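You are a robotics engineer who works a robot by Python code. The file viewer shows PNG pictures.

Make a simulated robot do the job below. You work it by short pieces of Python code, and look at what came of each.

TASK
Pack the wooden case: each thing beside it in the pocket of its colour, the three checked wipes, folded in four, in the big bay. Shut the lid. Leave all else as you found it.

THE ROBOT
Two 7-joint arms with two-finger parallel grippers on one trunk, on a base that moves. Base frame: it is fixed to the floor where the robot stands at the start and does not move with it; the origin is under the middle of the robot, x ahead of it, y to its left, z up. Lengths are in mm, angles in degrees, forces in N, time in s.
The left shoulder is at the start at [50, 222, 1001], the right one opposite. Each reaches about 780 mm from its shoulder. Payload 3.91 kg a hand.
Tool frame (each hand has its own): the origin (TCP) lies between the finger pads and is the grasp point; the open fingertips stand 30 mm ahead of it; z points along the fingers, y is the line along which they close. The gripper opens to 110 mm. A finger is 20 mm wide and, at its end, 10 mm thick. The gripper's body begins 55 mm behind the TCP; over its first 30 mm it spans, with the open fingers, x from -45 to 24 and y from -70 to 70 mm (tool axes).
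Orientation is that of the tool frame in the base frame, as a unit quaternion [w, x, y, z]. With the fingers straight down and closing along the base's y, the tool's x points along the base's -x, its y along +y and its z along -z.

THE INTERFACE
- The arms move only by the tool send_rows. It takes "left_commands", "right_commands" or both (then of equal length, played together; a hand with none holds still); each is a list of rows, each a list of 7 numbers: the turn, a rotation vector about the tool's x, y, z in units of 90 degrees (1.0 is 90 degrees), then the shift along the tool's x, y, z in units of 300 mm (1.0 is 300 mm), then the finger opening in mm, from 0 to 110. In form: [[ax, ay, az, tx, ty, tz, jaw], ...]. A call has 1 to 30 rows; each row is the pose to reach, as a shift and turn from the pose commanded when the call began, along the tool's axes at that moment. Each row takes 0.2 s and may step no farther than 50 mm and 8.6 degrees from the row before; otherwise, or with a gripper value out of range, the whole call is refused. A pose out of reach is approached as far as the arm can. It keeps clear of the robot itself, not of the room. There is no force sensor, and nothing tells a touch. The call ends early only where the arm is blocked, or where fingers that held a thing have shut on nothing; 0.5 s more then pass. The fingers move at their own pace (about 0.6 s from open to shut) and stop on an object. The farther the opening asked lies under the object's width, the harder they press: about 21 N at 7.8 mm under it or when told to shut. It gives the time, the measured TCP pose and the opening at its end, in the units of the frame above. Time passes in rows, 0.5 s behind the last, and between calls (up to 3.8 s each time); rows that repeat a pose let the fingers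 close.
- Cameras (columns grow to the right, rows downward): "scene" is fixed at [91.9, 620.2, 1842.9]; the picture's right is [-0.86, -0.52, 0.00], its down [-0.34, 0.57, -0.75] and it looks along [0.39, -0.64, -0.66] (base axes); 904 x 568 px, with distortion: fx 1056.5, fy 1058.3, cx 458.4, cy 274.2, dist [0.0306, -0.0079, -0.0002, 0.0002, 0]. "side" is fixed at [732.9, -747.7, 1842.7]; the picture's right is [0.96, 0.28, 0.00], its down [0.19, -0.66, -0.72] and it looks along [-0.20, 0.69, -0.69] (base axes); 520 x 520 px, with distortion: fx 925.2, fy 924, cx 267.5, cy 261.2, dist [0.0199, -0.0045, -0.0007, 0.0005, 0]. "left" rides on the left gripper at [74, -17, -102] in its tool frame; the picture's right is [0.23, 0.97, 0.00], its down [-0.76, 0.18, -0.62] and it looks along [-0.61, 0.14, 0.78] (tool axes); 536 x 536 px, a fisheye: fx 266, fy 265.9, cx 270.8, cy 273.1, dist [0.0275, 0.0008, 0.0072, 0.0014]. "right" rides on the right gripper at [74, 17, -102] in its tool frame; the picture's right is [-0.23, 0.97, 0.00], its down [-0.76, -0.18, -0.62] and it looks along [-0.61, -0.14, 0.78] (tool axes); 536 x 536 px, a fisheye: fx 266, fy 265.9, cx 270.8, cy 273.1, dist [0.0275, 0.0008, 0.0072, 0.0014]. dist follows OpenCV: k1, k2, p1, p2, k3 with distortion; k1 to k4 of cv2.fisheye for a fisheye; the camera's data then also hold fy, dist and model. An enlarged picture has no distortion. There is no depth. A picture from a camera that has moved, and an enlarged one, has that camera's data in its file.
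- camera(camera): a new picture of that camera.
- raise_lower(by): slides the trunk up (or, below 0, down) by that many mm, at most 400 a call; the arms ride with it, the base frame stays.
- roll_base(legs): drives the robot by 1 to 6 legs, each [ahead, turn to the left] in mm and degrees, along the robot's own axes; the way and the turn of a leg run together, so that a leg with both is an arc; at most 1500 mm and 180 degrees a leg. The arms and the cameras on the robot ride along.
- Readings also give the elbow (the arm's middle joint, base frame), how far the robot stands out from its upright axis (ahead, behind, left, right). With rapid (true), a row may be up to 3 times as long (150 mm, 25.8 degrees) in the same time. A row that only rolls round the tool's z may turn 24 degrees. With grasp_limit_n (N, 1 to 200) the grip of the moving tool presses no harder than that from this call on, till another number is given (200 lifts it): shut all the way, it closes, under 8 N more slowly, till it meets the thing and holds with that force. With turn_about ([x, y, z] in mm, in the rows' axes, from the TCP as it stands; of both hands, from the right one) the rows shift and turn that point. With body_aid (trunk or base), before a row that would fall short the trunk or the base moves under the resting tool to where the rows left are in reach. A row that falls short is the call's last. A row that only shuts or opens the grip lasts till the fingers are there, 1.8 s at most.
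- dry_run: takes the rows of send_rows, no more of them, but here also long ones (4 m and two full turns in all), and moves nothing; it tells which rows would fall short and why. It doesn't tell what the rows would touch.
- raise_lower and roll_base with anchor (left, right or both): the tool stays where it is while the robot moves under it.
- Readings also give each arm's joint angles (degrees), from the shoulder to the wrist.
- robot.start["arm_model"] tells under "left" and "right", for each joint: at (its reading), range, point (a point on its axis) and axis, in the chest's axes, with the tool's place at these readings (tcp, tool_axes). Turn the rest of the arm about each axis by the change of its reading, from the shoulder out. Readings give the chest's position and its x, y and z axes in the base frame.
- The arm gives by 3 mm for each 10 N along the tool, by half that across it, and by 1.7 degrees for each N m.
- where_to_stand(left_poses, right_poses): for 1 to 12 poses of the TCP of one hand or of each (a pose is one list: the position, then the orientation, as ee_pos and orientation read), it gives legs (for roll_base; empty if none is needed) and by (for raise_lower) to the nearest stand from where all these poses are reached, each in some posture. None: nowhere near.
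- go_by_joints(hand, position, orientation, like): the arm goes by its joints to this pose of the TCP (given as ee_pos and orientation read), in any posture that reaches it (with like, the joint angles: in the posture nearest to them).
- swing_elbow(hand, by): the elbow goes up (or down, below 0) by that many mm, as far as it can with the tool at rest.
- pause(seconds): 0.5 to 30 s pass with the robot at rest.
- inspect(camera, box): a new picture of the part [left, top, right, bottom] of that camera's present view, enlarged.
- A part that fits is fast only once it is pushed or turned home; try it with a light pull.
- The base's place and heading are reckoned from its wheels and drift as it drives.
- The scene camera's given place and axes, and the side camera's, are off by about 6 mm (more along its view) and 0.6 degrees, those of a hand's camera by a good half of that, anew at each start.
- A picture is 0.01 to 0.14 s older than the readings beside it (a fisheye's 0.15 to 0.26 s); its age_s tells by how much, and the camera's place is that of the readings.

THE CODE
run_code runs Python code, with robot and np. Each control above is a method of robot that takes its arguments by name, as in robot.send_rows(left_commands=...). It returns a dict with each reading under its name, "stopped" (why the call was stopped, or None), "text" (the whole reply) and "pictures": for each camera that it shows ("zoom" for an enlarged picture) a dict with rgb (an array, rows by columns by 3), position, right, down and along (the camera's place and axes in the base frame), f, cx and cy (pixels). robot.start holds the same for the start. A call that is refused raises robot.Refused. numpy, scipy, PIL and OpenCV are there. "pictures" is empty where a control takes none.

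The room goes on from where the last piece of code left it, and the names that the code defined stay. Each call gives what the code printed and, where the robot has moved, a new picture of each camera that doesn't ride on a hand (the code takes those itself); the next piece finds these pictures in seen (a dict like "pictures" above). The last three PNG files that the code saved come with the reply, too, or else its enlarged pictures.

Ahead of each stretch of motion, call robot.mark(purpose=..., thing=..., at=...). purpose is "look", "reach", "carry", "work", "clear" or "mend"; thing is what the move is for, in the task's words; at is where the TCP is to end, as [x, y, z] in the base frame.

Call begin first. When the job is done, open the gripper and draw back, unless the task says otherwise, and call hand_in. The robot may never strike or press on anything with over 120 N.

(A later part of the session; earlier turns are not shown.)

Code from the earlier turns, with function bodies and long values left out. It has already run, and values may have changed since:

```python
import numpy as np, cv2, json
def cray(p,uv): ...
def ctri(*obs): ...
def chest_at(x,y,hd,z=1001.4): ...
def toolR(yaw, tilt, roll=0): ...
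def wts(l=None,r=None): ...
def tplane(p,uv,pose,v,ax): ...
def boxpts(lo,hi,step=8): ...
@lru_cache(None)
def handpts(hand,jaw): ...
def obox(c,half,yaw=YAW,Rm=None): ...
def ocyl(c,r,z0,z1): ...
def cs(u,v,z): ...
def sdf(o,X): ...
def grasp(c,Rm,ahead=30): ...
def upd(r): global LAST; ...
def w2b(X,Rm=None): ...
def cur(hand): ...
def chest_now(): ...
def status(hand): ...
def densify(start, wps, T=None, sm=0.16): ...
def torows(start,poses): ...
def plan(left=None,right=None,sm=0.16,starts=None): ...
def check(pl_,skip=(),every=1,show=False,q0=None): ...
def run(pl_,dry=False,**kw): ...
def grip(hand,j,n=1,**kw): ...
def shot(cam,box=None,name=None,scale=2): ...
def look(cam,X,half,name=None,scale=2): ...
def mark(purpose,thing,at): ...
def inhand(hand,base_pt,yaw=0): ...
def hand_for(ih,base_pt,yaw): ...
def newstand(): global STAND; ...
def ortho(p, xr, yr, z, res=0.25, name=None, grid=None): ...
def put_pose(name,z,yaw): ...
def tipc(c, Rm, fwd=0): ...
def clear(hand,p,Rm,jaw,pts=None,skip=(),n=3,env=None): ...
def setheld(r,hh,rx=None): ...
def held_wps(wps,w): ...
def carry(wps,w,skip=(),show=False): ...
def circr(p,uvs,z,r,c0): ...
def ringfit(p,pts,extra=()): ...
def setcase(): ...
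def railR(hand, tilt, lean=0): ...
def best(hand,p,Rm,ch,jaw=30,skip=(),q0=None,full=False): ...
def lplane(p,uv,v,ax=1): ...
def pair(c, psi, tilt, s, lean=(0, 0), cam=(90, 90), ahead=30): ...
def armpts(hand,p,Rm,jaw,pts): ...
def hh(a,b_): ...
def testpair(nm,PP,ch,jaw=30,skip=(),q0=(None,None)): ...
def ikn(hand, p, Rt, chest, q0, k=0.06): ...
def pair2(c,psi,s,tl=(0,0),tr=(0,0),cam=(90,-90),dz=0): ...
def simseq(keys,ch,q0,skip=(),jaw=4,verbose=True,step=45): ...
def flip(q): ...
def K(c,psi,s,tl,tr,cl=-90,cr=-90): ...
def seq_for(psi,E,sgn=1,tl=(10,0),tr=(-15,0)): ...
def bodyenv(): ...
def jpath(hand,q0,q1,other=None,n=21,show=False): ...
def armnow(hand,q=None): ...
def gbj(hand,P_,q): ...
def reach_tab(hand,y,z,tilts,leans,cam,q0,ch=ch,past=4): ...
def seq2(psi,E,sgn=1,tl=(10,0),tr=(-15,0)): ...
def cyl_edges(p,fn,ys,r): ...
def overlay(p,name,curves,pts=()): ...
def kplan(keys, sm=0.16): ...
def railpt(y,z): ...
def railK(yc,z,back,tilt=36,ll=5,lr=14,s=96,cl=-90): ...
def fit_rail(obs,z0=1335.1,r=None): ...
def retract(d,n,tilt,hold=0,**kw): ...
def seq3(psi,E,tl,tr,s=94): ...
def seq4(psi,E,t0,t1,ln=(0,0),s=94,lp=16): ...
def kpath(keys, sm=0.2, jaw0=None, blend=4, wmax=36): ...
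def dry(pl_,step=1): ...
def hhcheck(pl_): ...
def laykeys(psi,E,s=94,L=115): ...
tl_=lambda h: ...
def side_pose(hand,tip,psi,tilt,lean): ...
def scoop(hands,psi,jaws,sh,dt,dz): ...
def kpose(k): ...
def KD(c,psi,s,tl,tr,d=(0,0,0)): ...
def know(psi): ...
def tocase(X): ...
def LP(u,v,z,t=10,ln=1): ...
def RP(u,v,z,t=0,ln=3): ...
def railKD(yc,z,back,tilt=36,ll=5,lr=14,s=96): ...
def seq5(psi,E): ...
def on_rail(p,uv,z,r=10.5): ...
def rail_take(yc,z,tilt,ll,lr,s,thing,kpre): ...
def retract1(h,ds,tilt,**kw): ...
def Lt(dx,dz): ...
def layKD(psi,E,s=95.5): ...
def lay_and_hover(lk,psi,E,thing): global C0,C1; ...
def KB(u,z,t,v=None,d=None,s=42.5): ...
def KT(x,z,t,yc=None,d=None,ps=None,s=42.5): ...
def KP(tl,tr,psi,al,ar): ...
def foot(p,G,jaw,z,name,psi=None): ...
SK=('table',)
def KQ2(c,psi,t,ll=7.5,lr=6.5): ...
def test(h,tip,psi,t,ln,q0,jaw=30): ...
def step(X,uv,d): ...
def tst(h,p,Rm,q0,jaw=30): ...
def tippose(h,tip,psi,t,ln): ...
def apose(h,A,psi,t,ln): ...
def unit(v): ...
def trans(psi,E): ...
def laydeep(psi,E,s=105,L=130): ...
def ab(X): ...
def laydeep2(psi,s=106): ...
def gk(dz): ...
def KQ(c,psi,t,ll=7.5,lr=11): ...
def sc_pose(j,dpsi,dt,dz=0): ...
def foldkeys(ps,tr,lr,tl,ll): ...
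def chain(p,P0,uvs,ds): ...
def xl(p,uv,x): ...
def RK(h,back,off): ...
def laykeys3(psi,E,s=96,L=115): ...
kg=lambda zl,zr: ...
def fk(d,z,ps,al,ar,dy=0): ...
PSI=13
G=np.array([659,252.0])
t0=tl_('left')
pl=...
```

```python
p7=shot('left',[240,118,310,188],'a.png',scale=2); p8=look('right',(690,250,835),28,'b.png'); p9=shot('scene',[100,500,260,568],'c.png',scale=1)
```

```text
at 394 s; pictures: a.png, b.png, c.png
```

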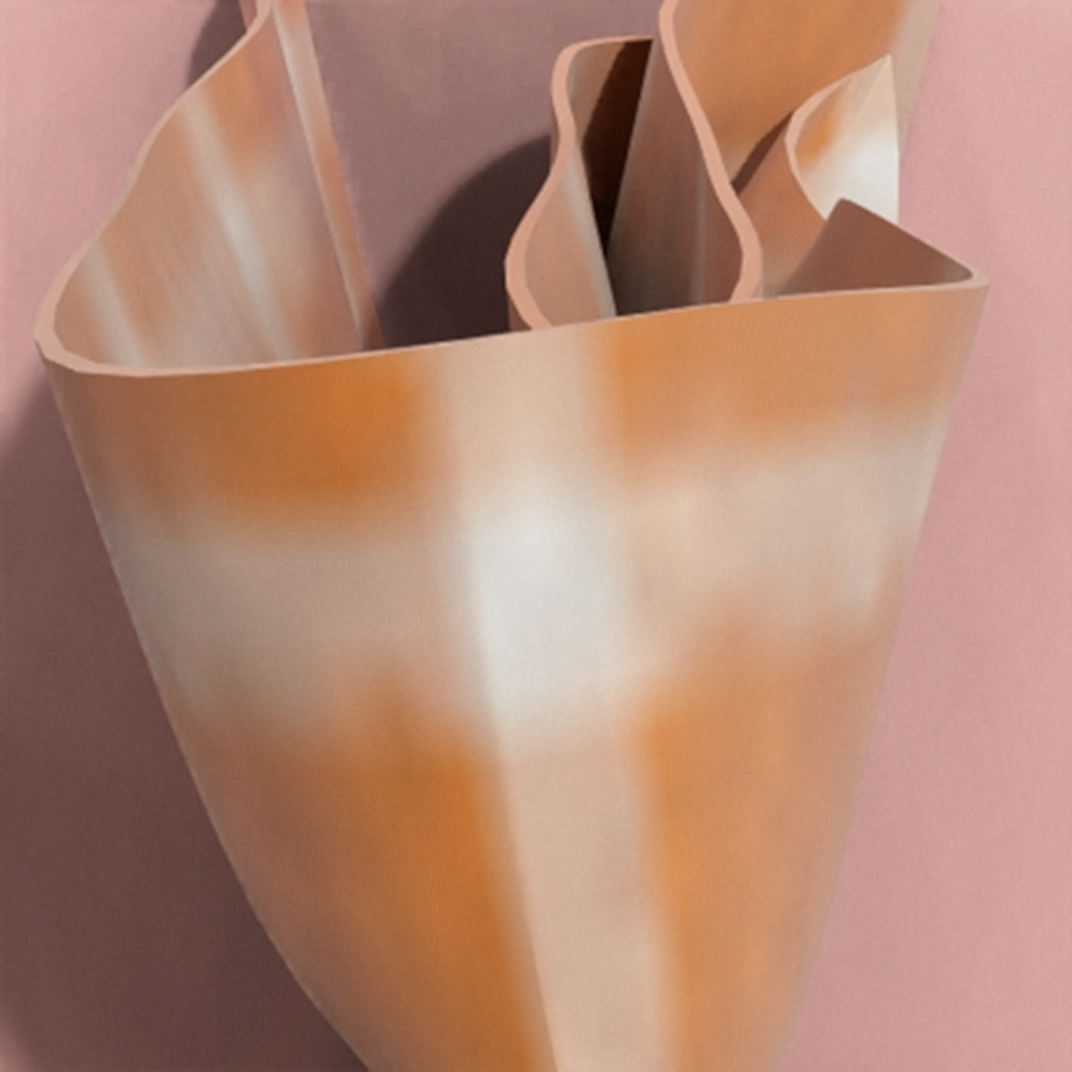

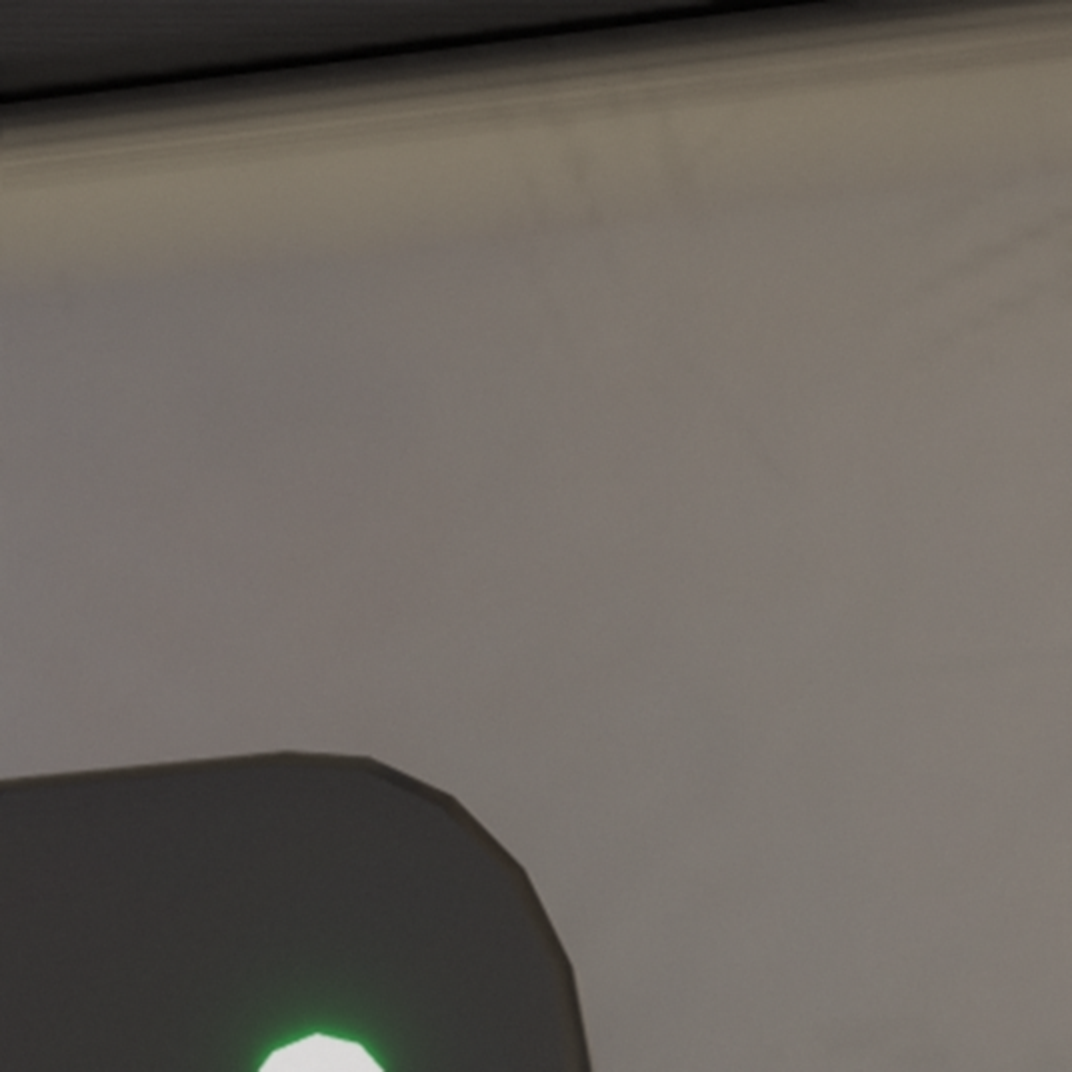

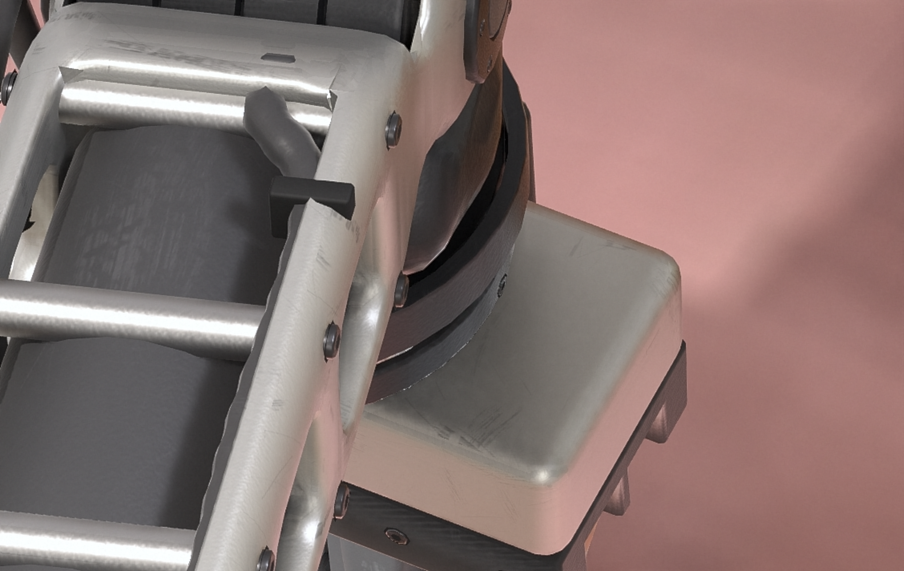

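```python
WL=[side_pose('left',(672,250,935),11,10,1)+(0,110),side_pose('left',(645,205,1003),7,13,1)+(0,140),LP(30,135,1015,14)+(0,130),LP(42,72,1000,16)+(0,110),LP(50,69,955,18)+(0,80)]
pl=plan(left=WL,sm=0.22); check(pl,skip=SK); r=run(pl)
p7=shot('left',name='a.png',scale=2); p9=look('side',cs(20,70,860),75,'c.png'); p8=look('scene',cs(20,70,860),75,'b.png',scale=1)
```

```text
left 21 rows; worst [((65.6, 'body', 'lidT'), 18), ((65.6, 'body', 'lidT'), 19), ((65.7, 'body', 'lidT'), 20)] end q [ 68.  -0. -85.  99.  51. -99.   4.]
left err [-0.8  0.1  0.5] deg [-0.1  0.2 -0.3]
left p [639.8 -13.5 984. ] tip [648.9 -13.8 955.4] z [ 0.31 -0.01 -0.95] y [0.95 0.03 0.31] grip 3.1 q [76.3, 0.2, -91.9, 99.6, 58.4, -92.1, 8.5] elb [599.0, 279.0, 1168.0] chest [268.9, 61.4, 1239.3] t 398.5
at 399 s; pictures: scene, side, a.png, c.png, b.png
```

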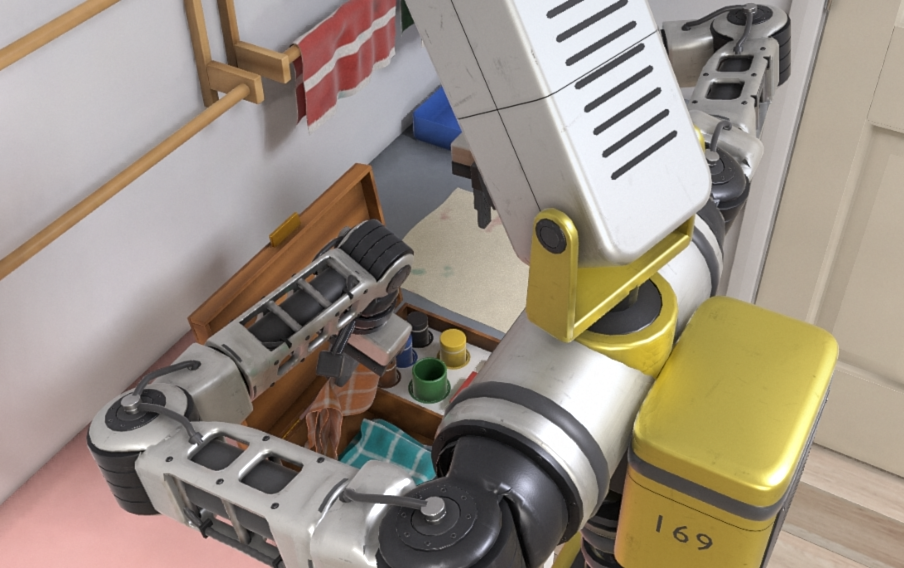

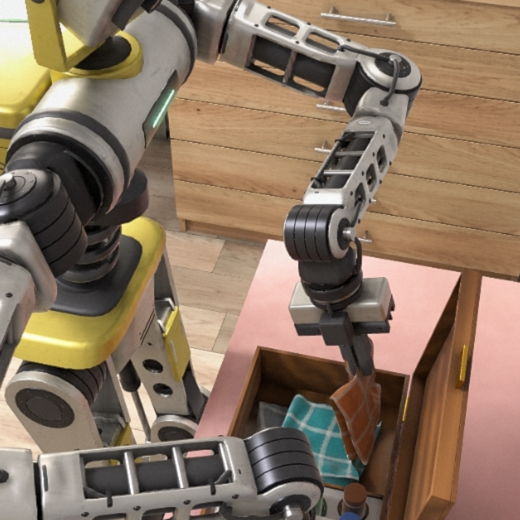

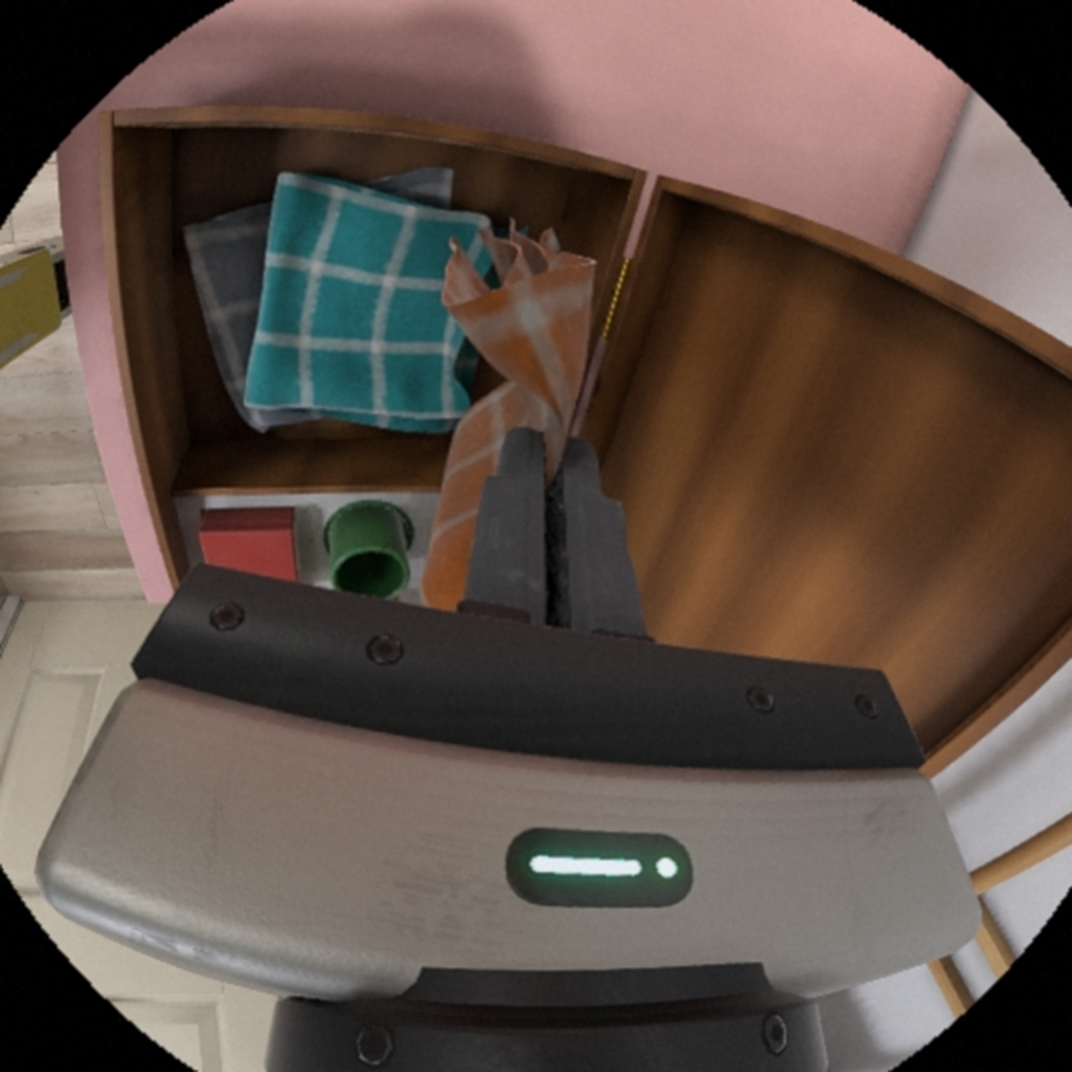

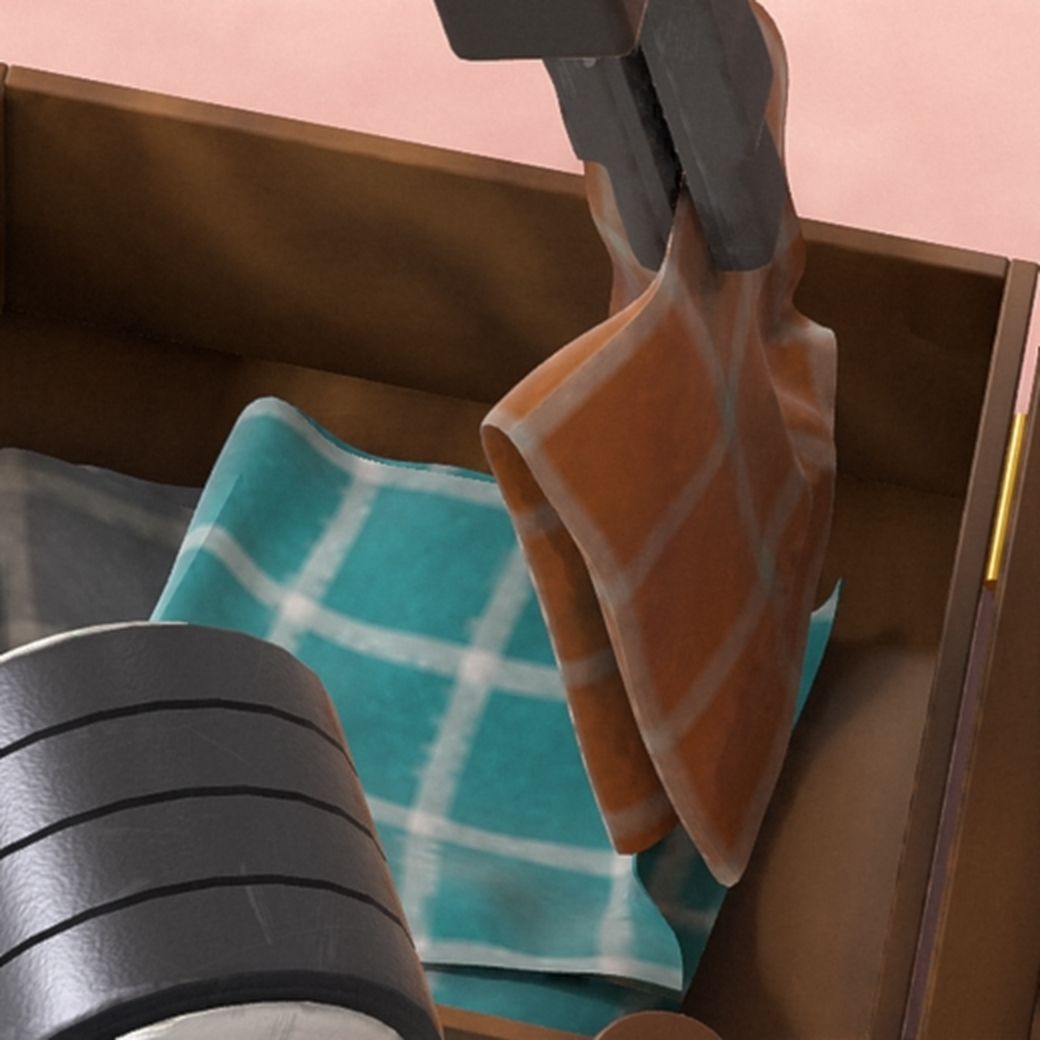

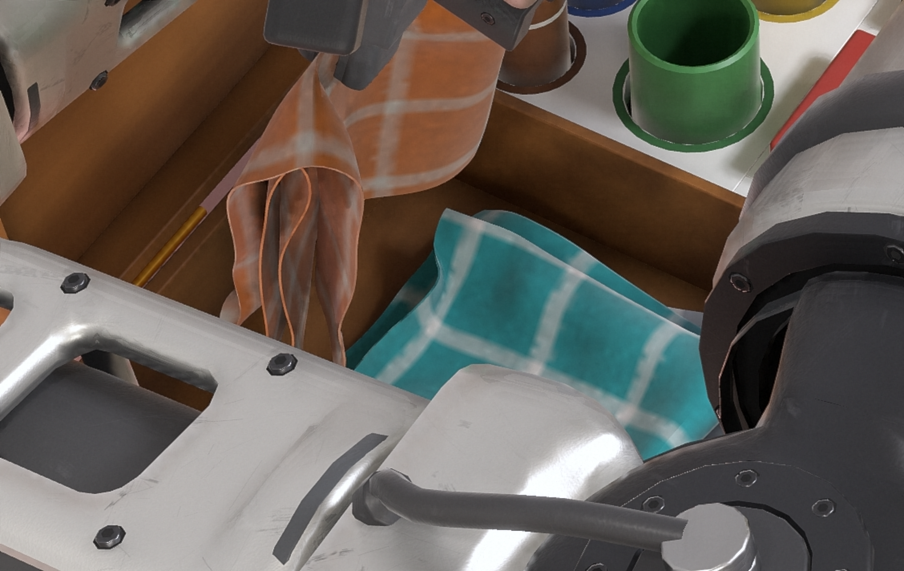

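```python
def T3(*o):
    X,e=ctri(*o); return np.r_[tocase(X)].round(0).tolist(),e
print('teal corner',T3((p9,(683,988)),(p8,(445,209))),T3((p9,(683,988)),(p7,(470,410))))
print('teal cross',T3((p9,(478,668)),(p7,(390,285))),T3((p9,(420,825)),(p7,(378,349))),T3((p9,(295,607)),(p7,(315,270))),T3((p9,(620,860)),(p7,(449,351))),T3((p9,(205,540)),(p7,(270,260))))
print('orange top R',T3((p9,(490,425)),(p7,(428,600))))
for uv in ((620,853),(730,885)):
    o,d=cray(p9,uv); print([np.r_[tocase(o+d*(z-o[2])/d[2])].round(0).tolist() for z in (835,845,855)])
for uv in ((455,238),(485,232),(513,220),(550,228)):
    o,d=cray(p7,uv); print([np.r_[tocase(o+d*(z-o[2])/d[2])].round(0).tolist() for z in (825,840,855)])
for uv in ((370,197),(440,185),(480,155)):
    o,d=cray(p8,uv); print([np.r_[tocase(o+d*(z-o[2])/d[2])].round(0).tolist() for z in (835,845,855)])
print('top corner',T3((p9,(833,335)),(p7,(550,228))))
p6=shot('left',[205,95,315,205],'a.png',scale=2)
```

```text
teal corner ([66.0, 10.0, 809.0], [0.1, 0.1]) ([66.0, 11.0, 807.0], [0.8, 0.8])
teal cross ([14.0, 78.0, 800.0], [0.3, 0.3]) ([10.0, 41.0, 797.0], [0.3, 0.3]) ([-24.0, 84.0, 799.0], [0.3, 0.3]) ([49.0, 42.0, 798.0], [0.2, 0.2]) ([-45.0, 90.0, 806.0], [1.1, 1.1])
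orange top R ([20.0, 17.0, 956.0], [0.2, 0.2])
[[51.0, 19.0, 835.0], [51.0, 12.0, 845.0], [52.0, 5.0, 855.0]]
[[72.0, 17.0, 835.0], [72.0, 10.0, 845.0], [73.0, 4.0, 855.0]]
[[38.0, 109.0, 825.0], [36.0, 111.0, 840.0], [33.0, 113.0, 855.0]]
[[51.0, 113.0, 825.0], [48.0, 115.0, 840.0], [44.0, 117.0, 855.0]]
[[63.0, 121.0, 825.0], [59.0, 122.0, 840.0], [55.0, 124.0, 855.0]]
[[81.0, 120.0, 825.0], [76.0, 122.0, 840.0], [71.0, 123.0, 855.0]]
[[77.0, 36.0, 835.0], [72.0, 42.0, 845.0], [66.0, 49.0, 855.0]]
[[60.0, 20.0, 835.0], [54.0, 27.0, 845.0], [49.0, 34.0, 855.0]]
[[56.0, 3.0, 835.0], [50.0, 10.0, 845.0], [45.0, 17.0, 855.0]]
top corner ([70.0, 125.0, 864.0], [1.6, 1.6])
at 399 s; pictures: a.png
```

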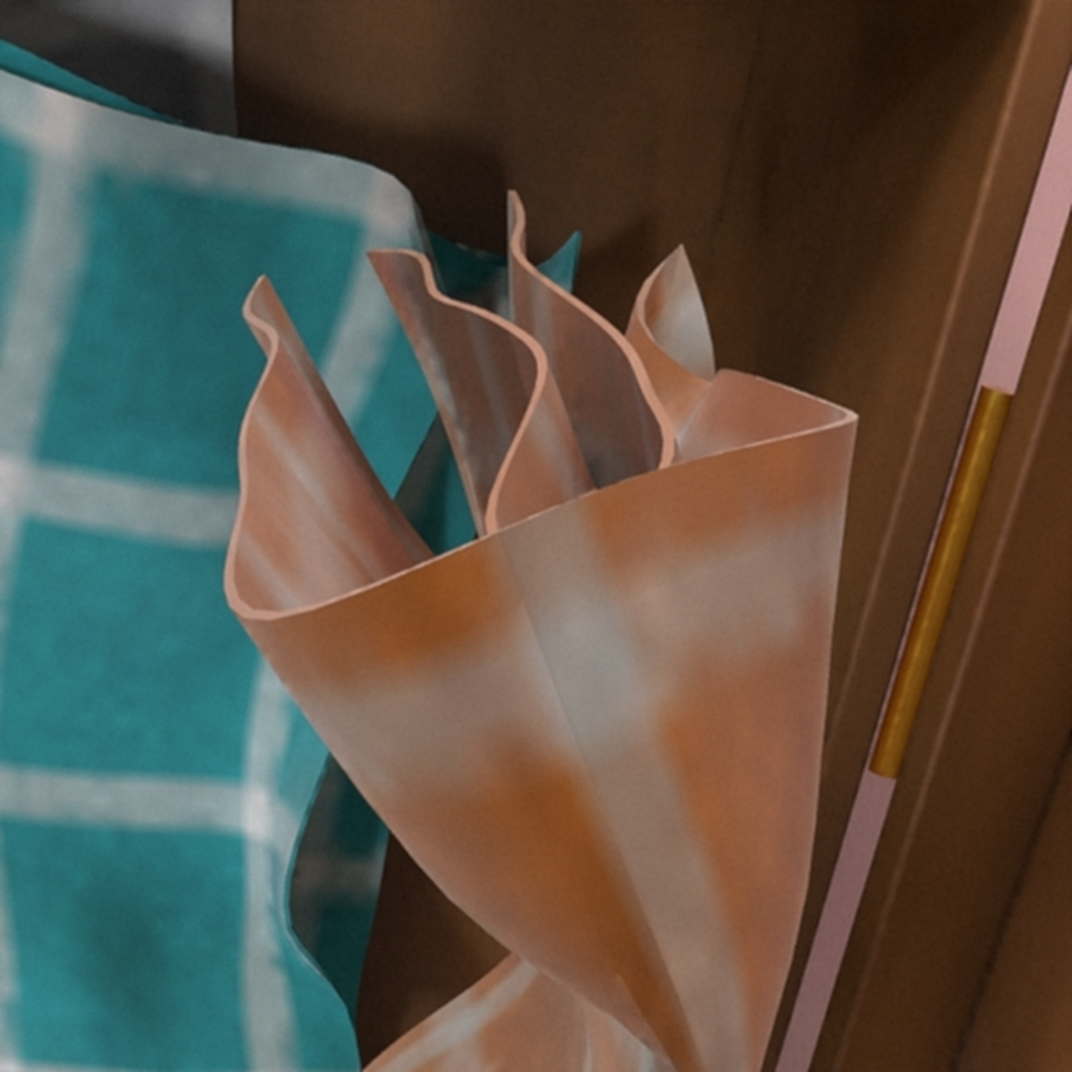

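```python
WL=[LP(53,69,935,18)+(0,60),LP(49,69,915,18)+(0,60),LP(36,69,900,18)+(0,70),LP(14,69,888,17)+(0,80),LP(-12,69,874,16)+(0,80),LP(-35,69,850,14)+(0,80),LP(-46,69,829,13)+(0,50)]
pl=plan(left=WL,sm=0.14); check(pl,skip=SK); r=run(pl)
p7=shot('left',name='a.png',scale=2); p9=look('side',cs(10,70,820),75,'c.png'); p8=look('scene',cs(10,70,820),75,'b.png',scale=1)
```

```text
left 15 rows; worst [((33.4, 'fing', 'cF'), 14), ((33.7, 'fing', 'cF'), 13), ((36.1, 'fing', 'cF'), 12)] end q [  61.   -2. -106.  100.   46.  -86.   20.]
left err [ 0.3 -0.9 -0.4] deg [-0.  -0.2  0.2]
left p [547.4 -17.5 857.8] tip [554.3 -17.8 828.6] z [ 0.23 -0.01 -0.97] y [0.97 0.04 0.23] grip 3.1 q [61.3, -2.6, -105.9, 99.8, 46.2, -85.7, 19.9] elb [568.0, 264.0, 1092.0] chest [268.9, 61.4, 1238.5] t 401.9
at 402 s; pictures: scene, side, a.png, c.png, b.png
```

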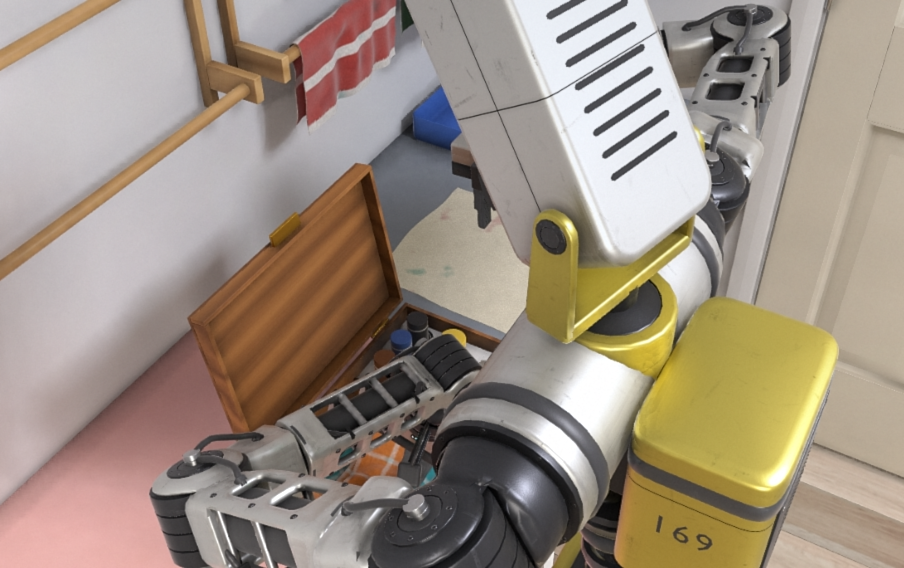

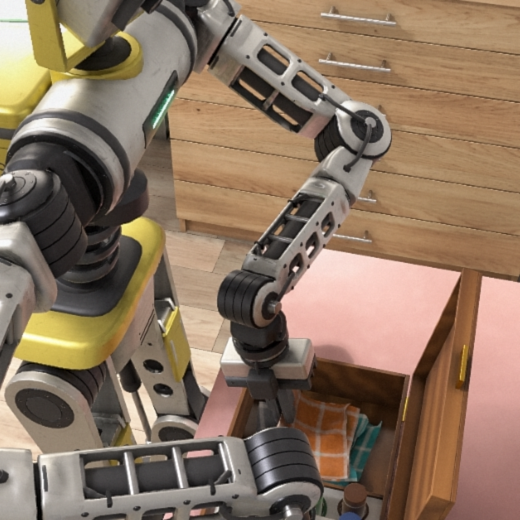

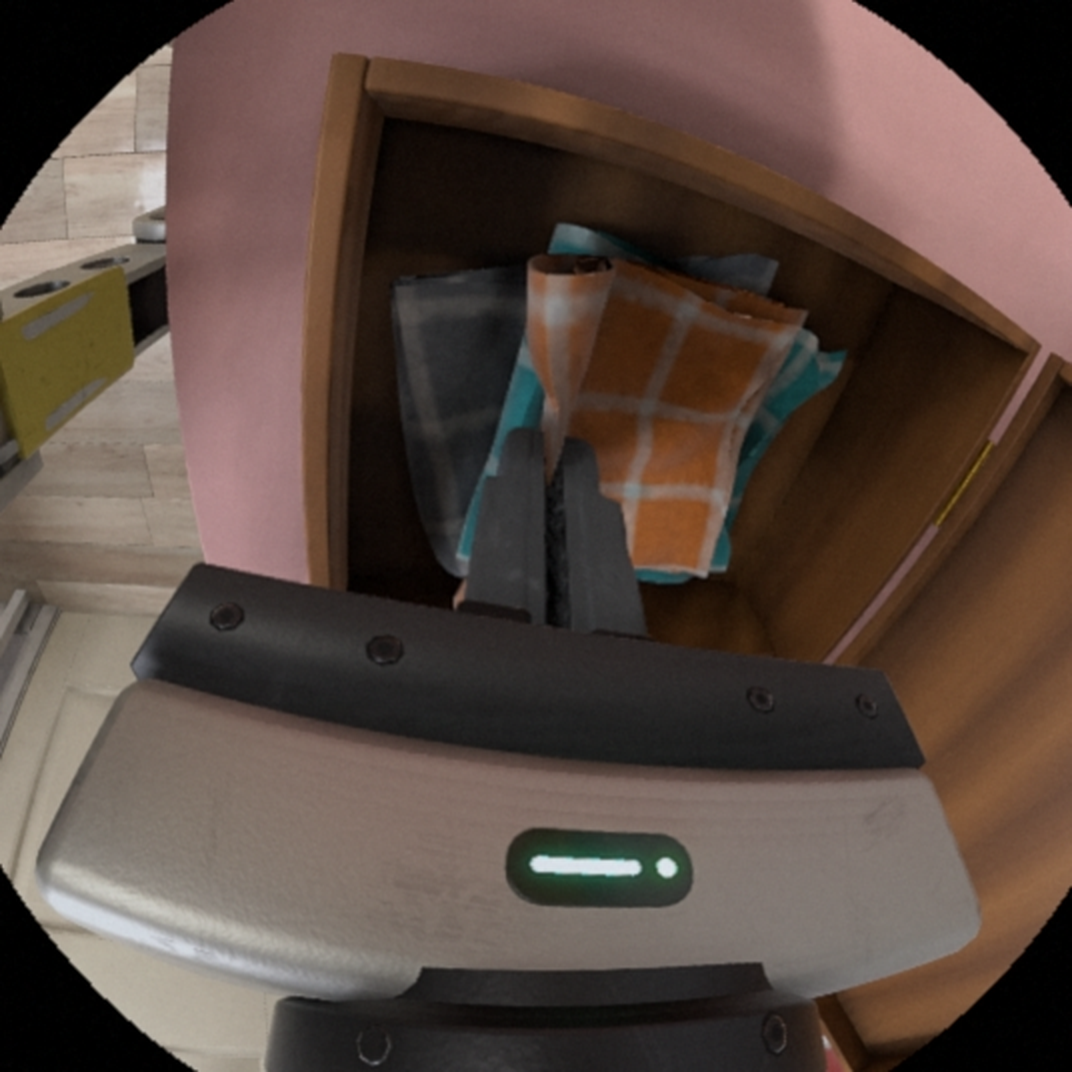

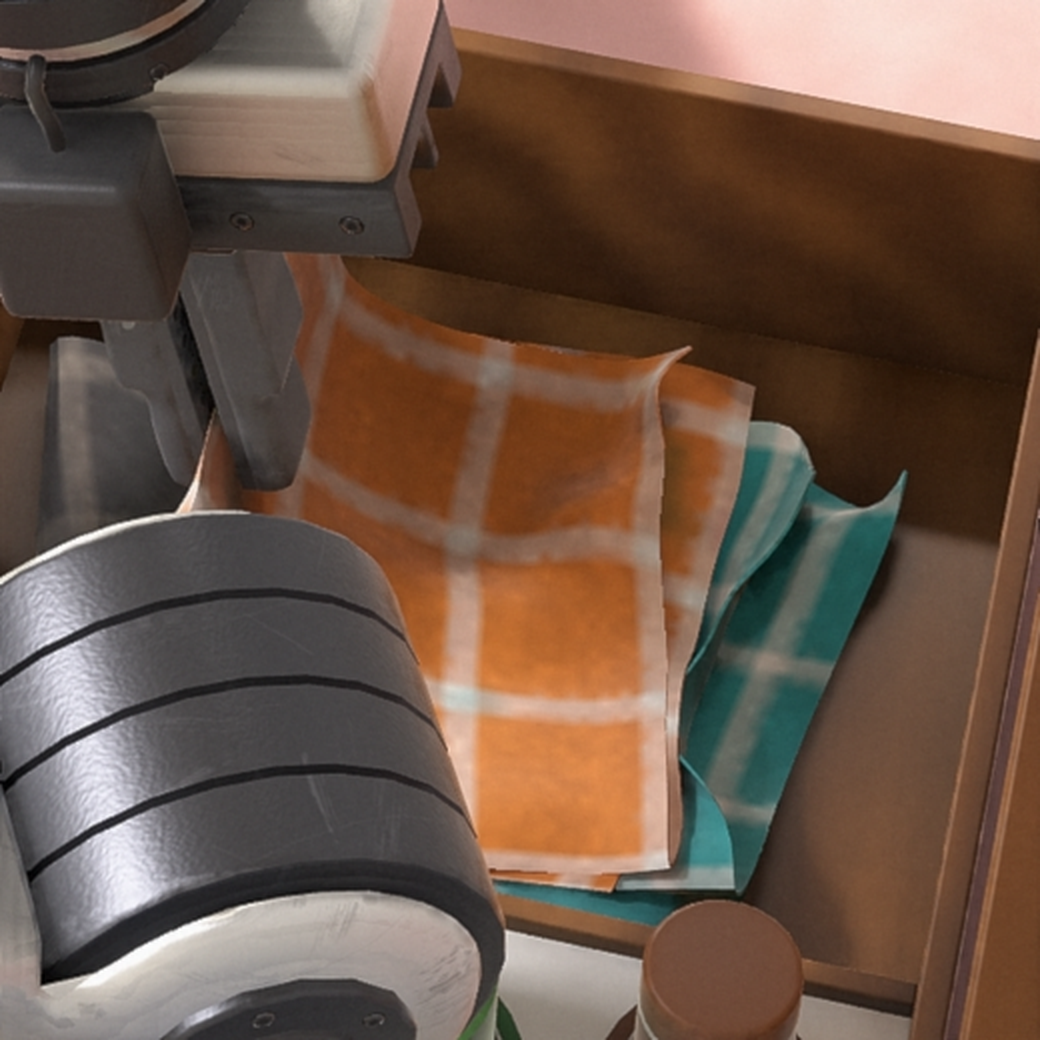

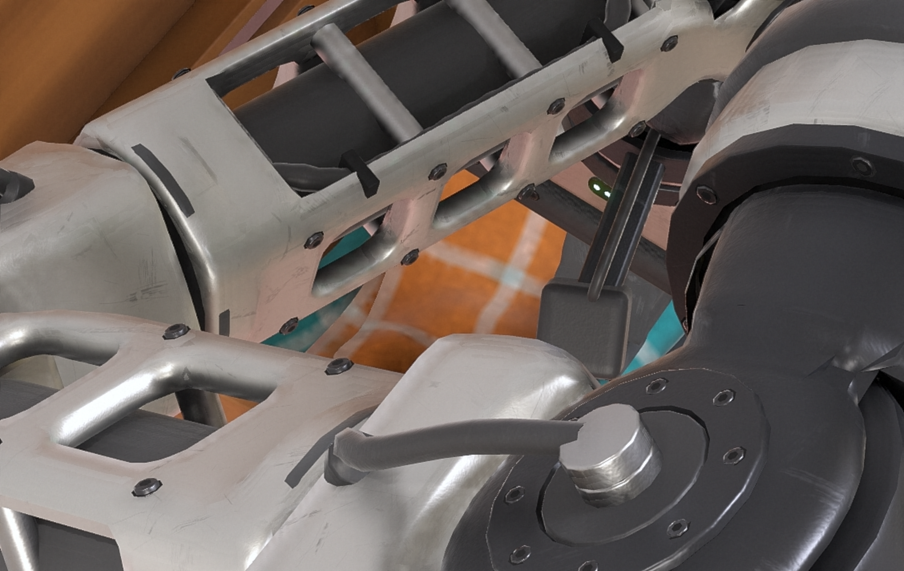

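```python
WL=[LP(-51,69,830,12)+(22,12),LP(-58,69,837,11)+(32,25),LP(-66,69,862,11)+(34,60),LP(-58,60,900,12)+(38,120),LP(-25,45,965,14)+(44,150)]
pl=plan(left=WL,sm=0.14); check(pl,skip=SK)
mark('clear','orange checked wipe',WL[-1][0]); r=run(pl)
p7=shot('left',name='a.png',scale=2); p9=look('side',cs(0,70,820),75,'c.png'); p8=look('left',cs(-10,60,815),75,'b.png')
```

```text
left 13 rows; worst [((10.6, 'fing', 'cF'), 4), ((11.1, 'fing', 'cF'), 5), ((12.4, 'fing', 'cF'), 3)] end q [  73.   -7.  -90.  104.   61. -100.   18.]
left err [-0.   0.3 -0. ] deg [-0.2  0.1  0.1]
left p [568.3 -39.7 994.1] tip [575.5 -40.  965. ] z [ 0.24 -0.01 -0.97] y [0.97 0.03 0.24] grip 43.9 q [73.3, -6.5, -90.1, 104.4, 60.7, -99.2, 18.1] elb [592.0, 244.0, 1155.0] chest [268.9, 61.4, 1239.2] t 404.7
at 405 s; pictures: scene, side, a.png, c.png, b.png
```

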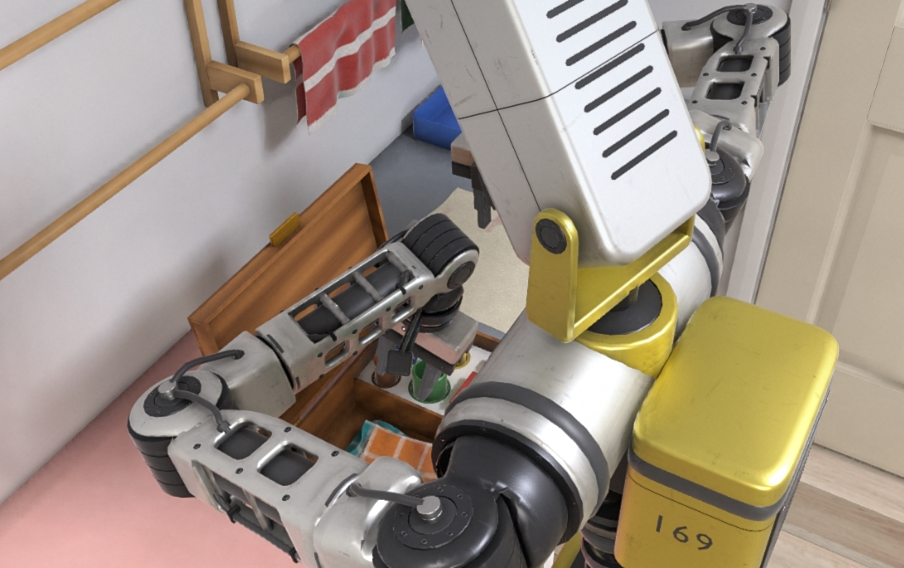

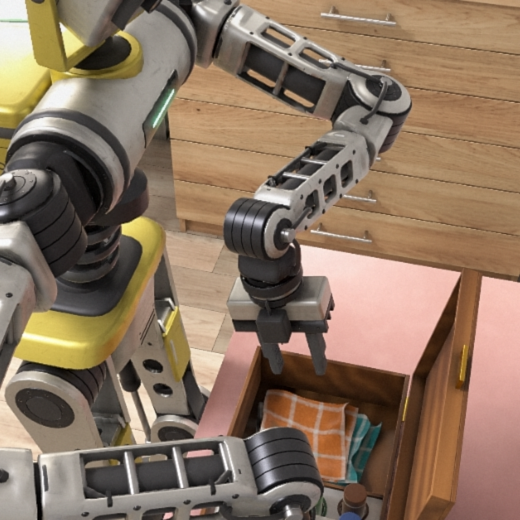

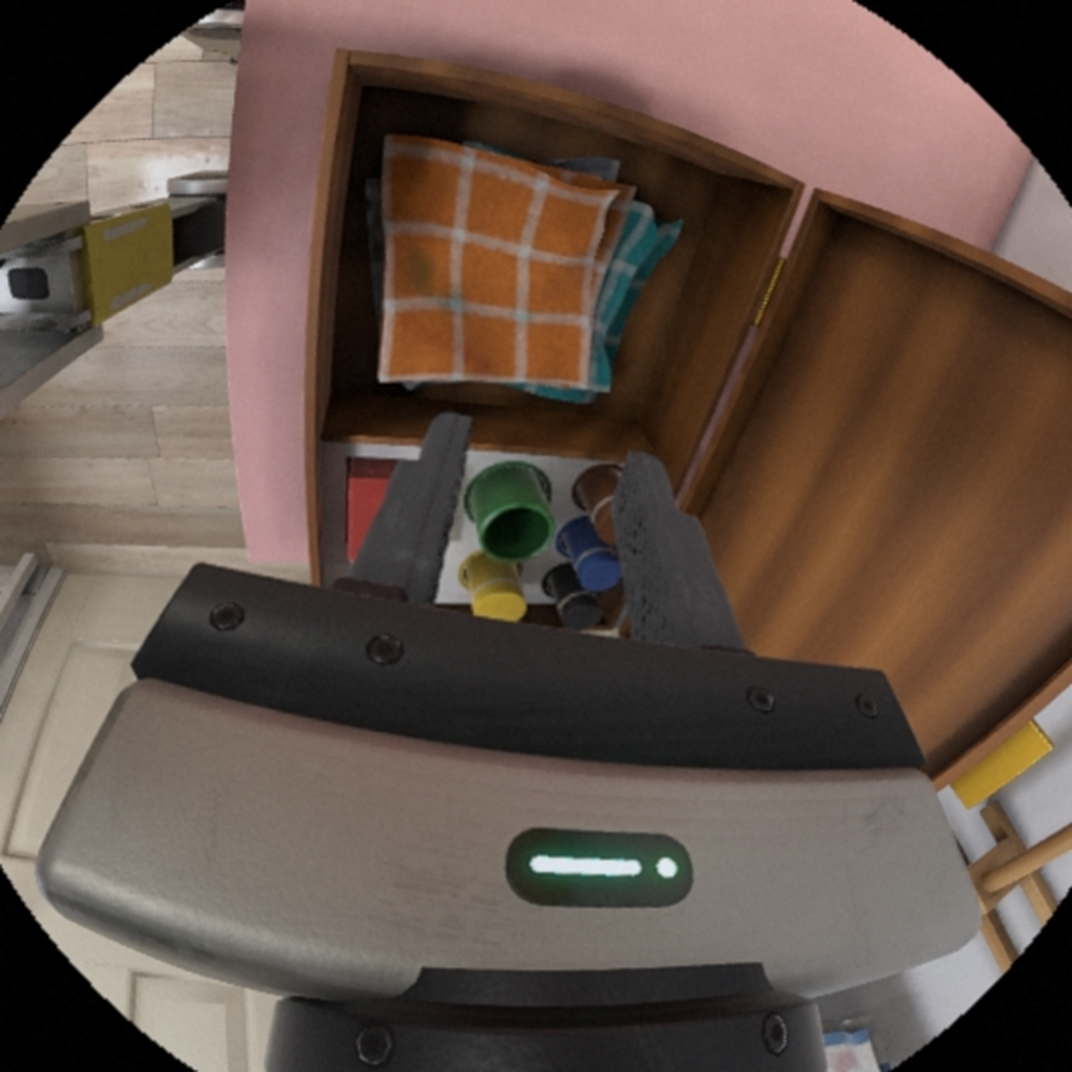

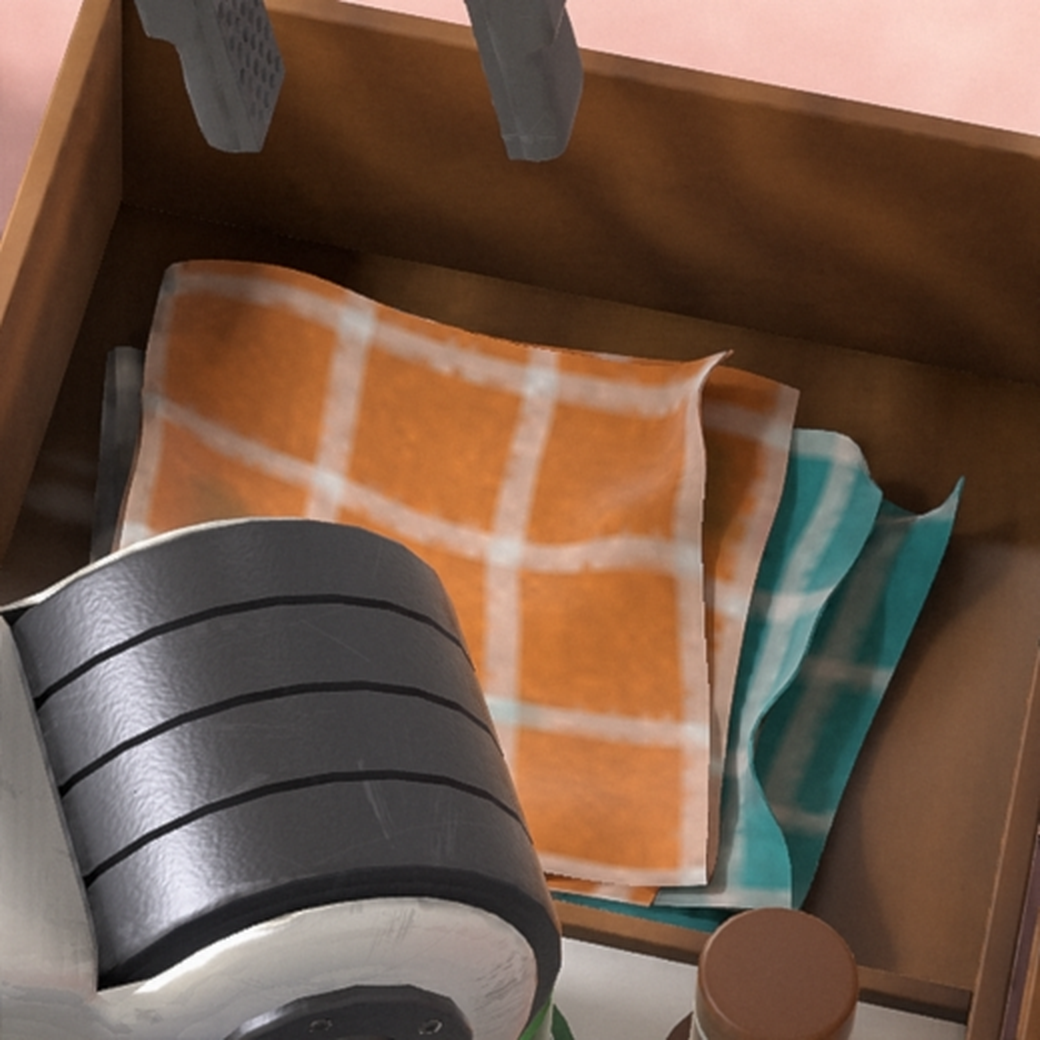

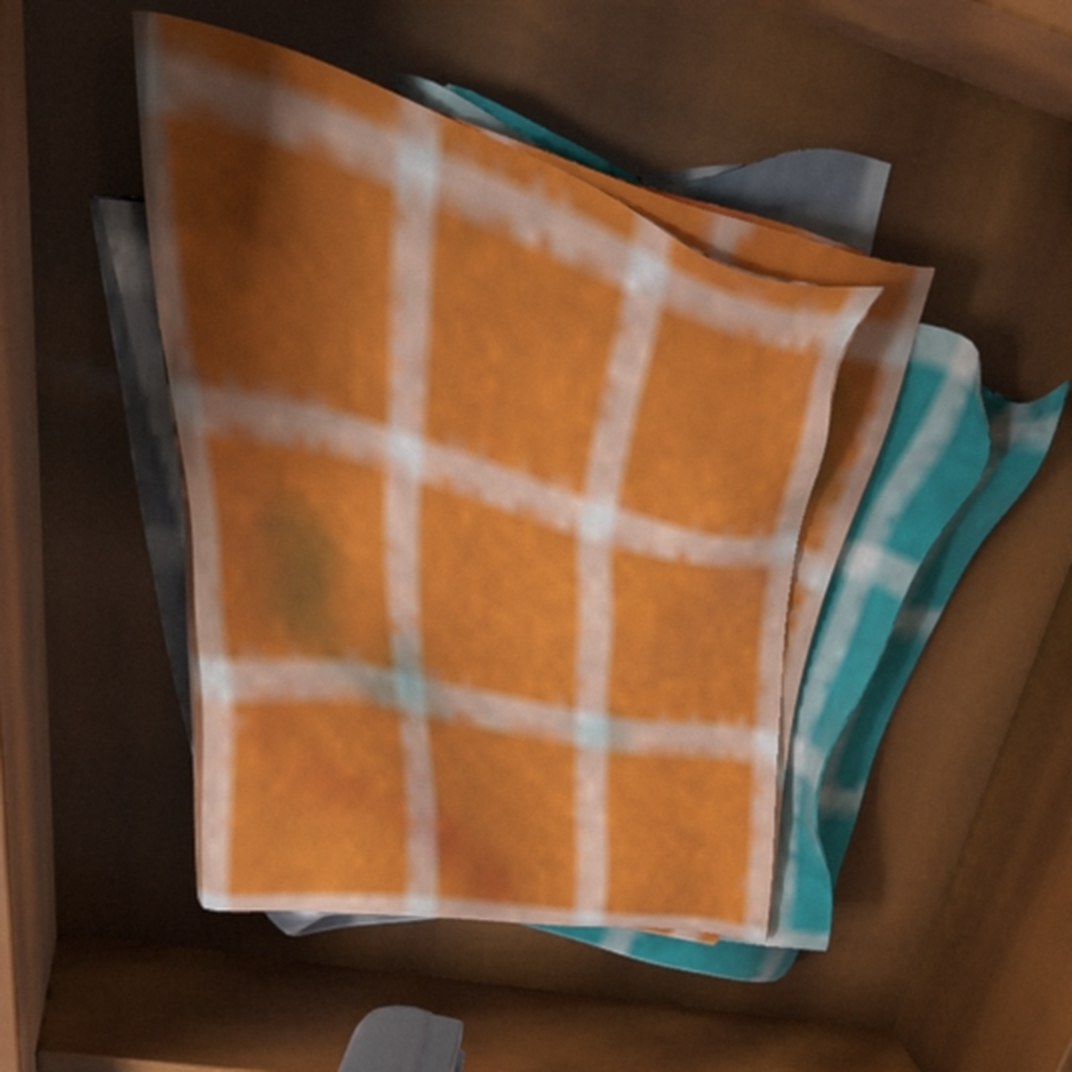

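```python
for a_,b2 in (((355,325),(416,165)),((328,490),(405,453)),((505,553),(597,522)),((157,408),(186,405)),((172,266),(140,14)),((732,351),(883,287)),((706,884),(766,945))): print(T3((p9,a_),(p8,b2)))
pa=look('scene',(765,-79,1072),32,'a.png',scale=1); pb=look('side',(765,-79,1072),36,'b.png'); pc=shot('left',[462,345,536,419],'c.png',scale=2)
```

```text
([-43.0, 119.0, 805.0], [0.9, 0.9])
([-40.0, 81.0, 801.0], [0.7, 0.7])
([-3.0, 77.0, 799.0], [0.5, 0.5])
([-76.0, 82.0, 814.0], [0.3, 0.3])
([-84.0, 127.0, 802.0], [0.8, 0.8])
([32.0, 122.0, 818.0], [0.4, 0.4])
([50.0, 5.0, 811.0], [0.3, 0.3])
at 405 s; pictures: a.png, b.png, c.png
```

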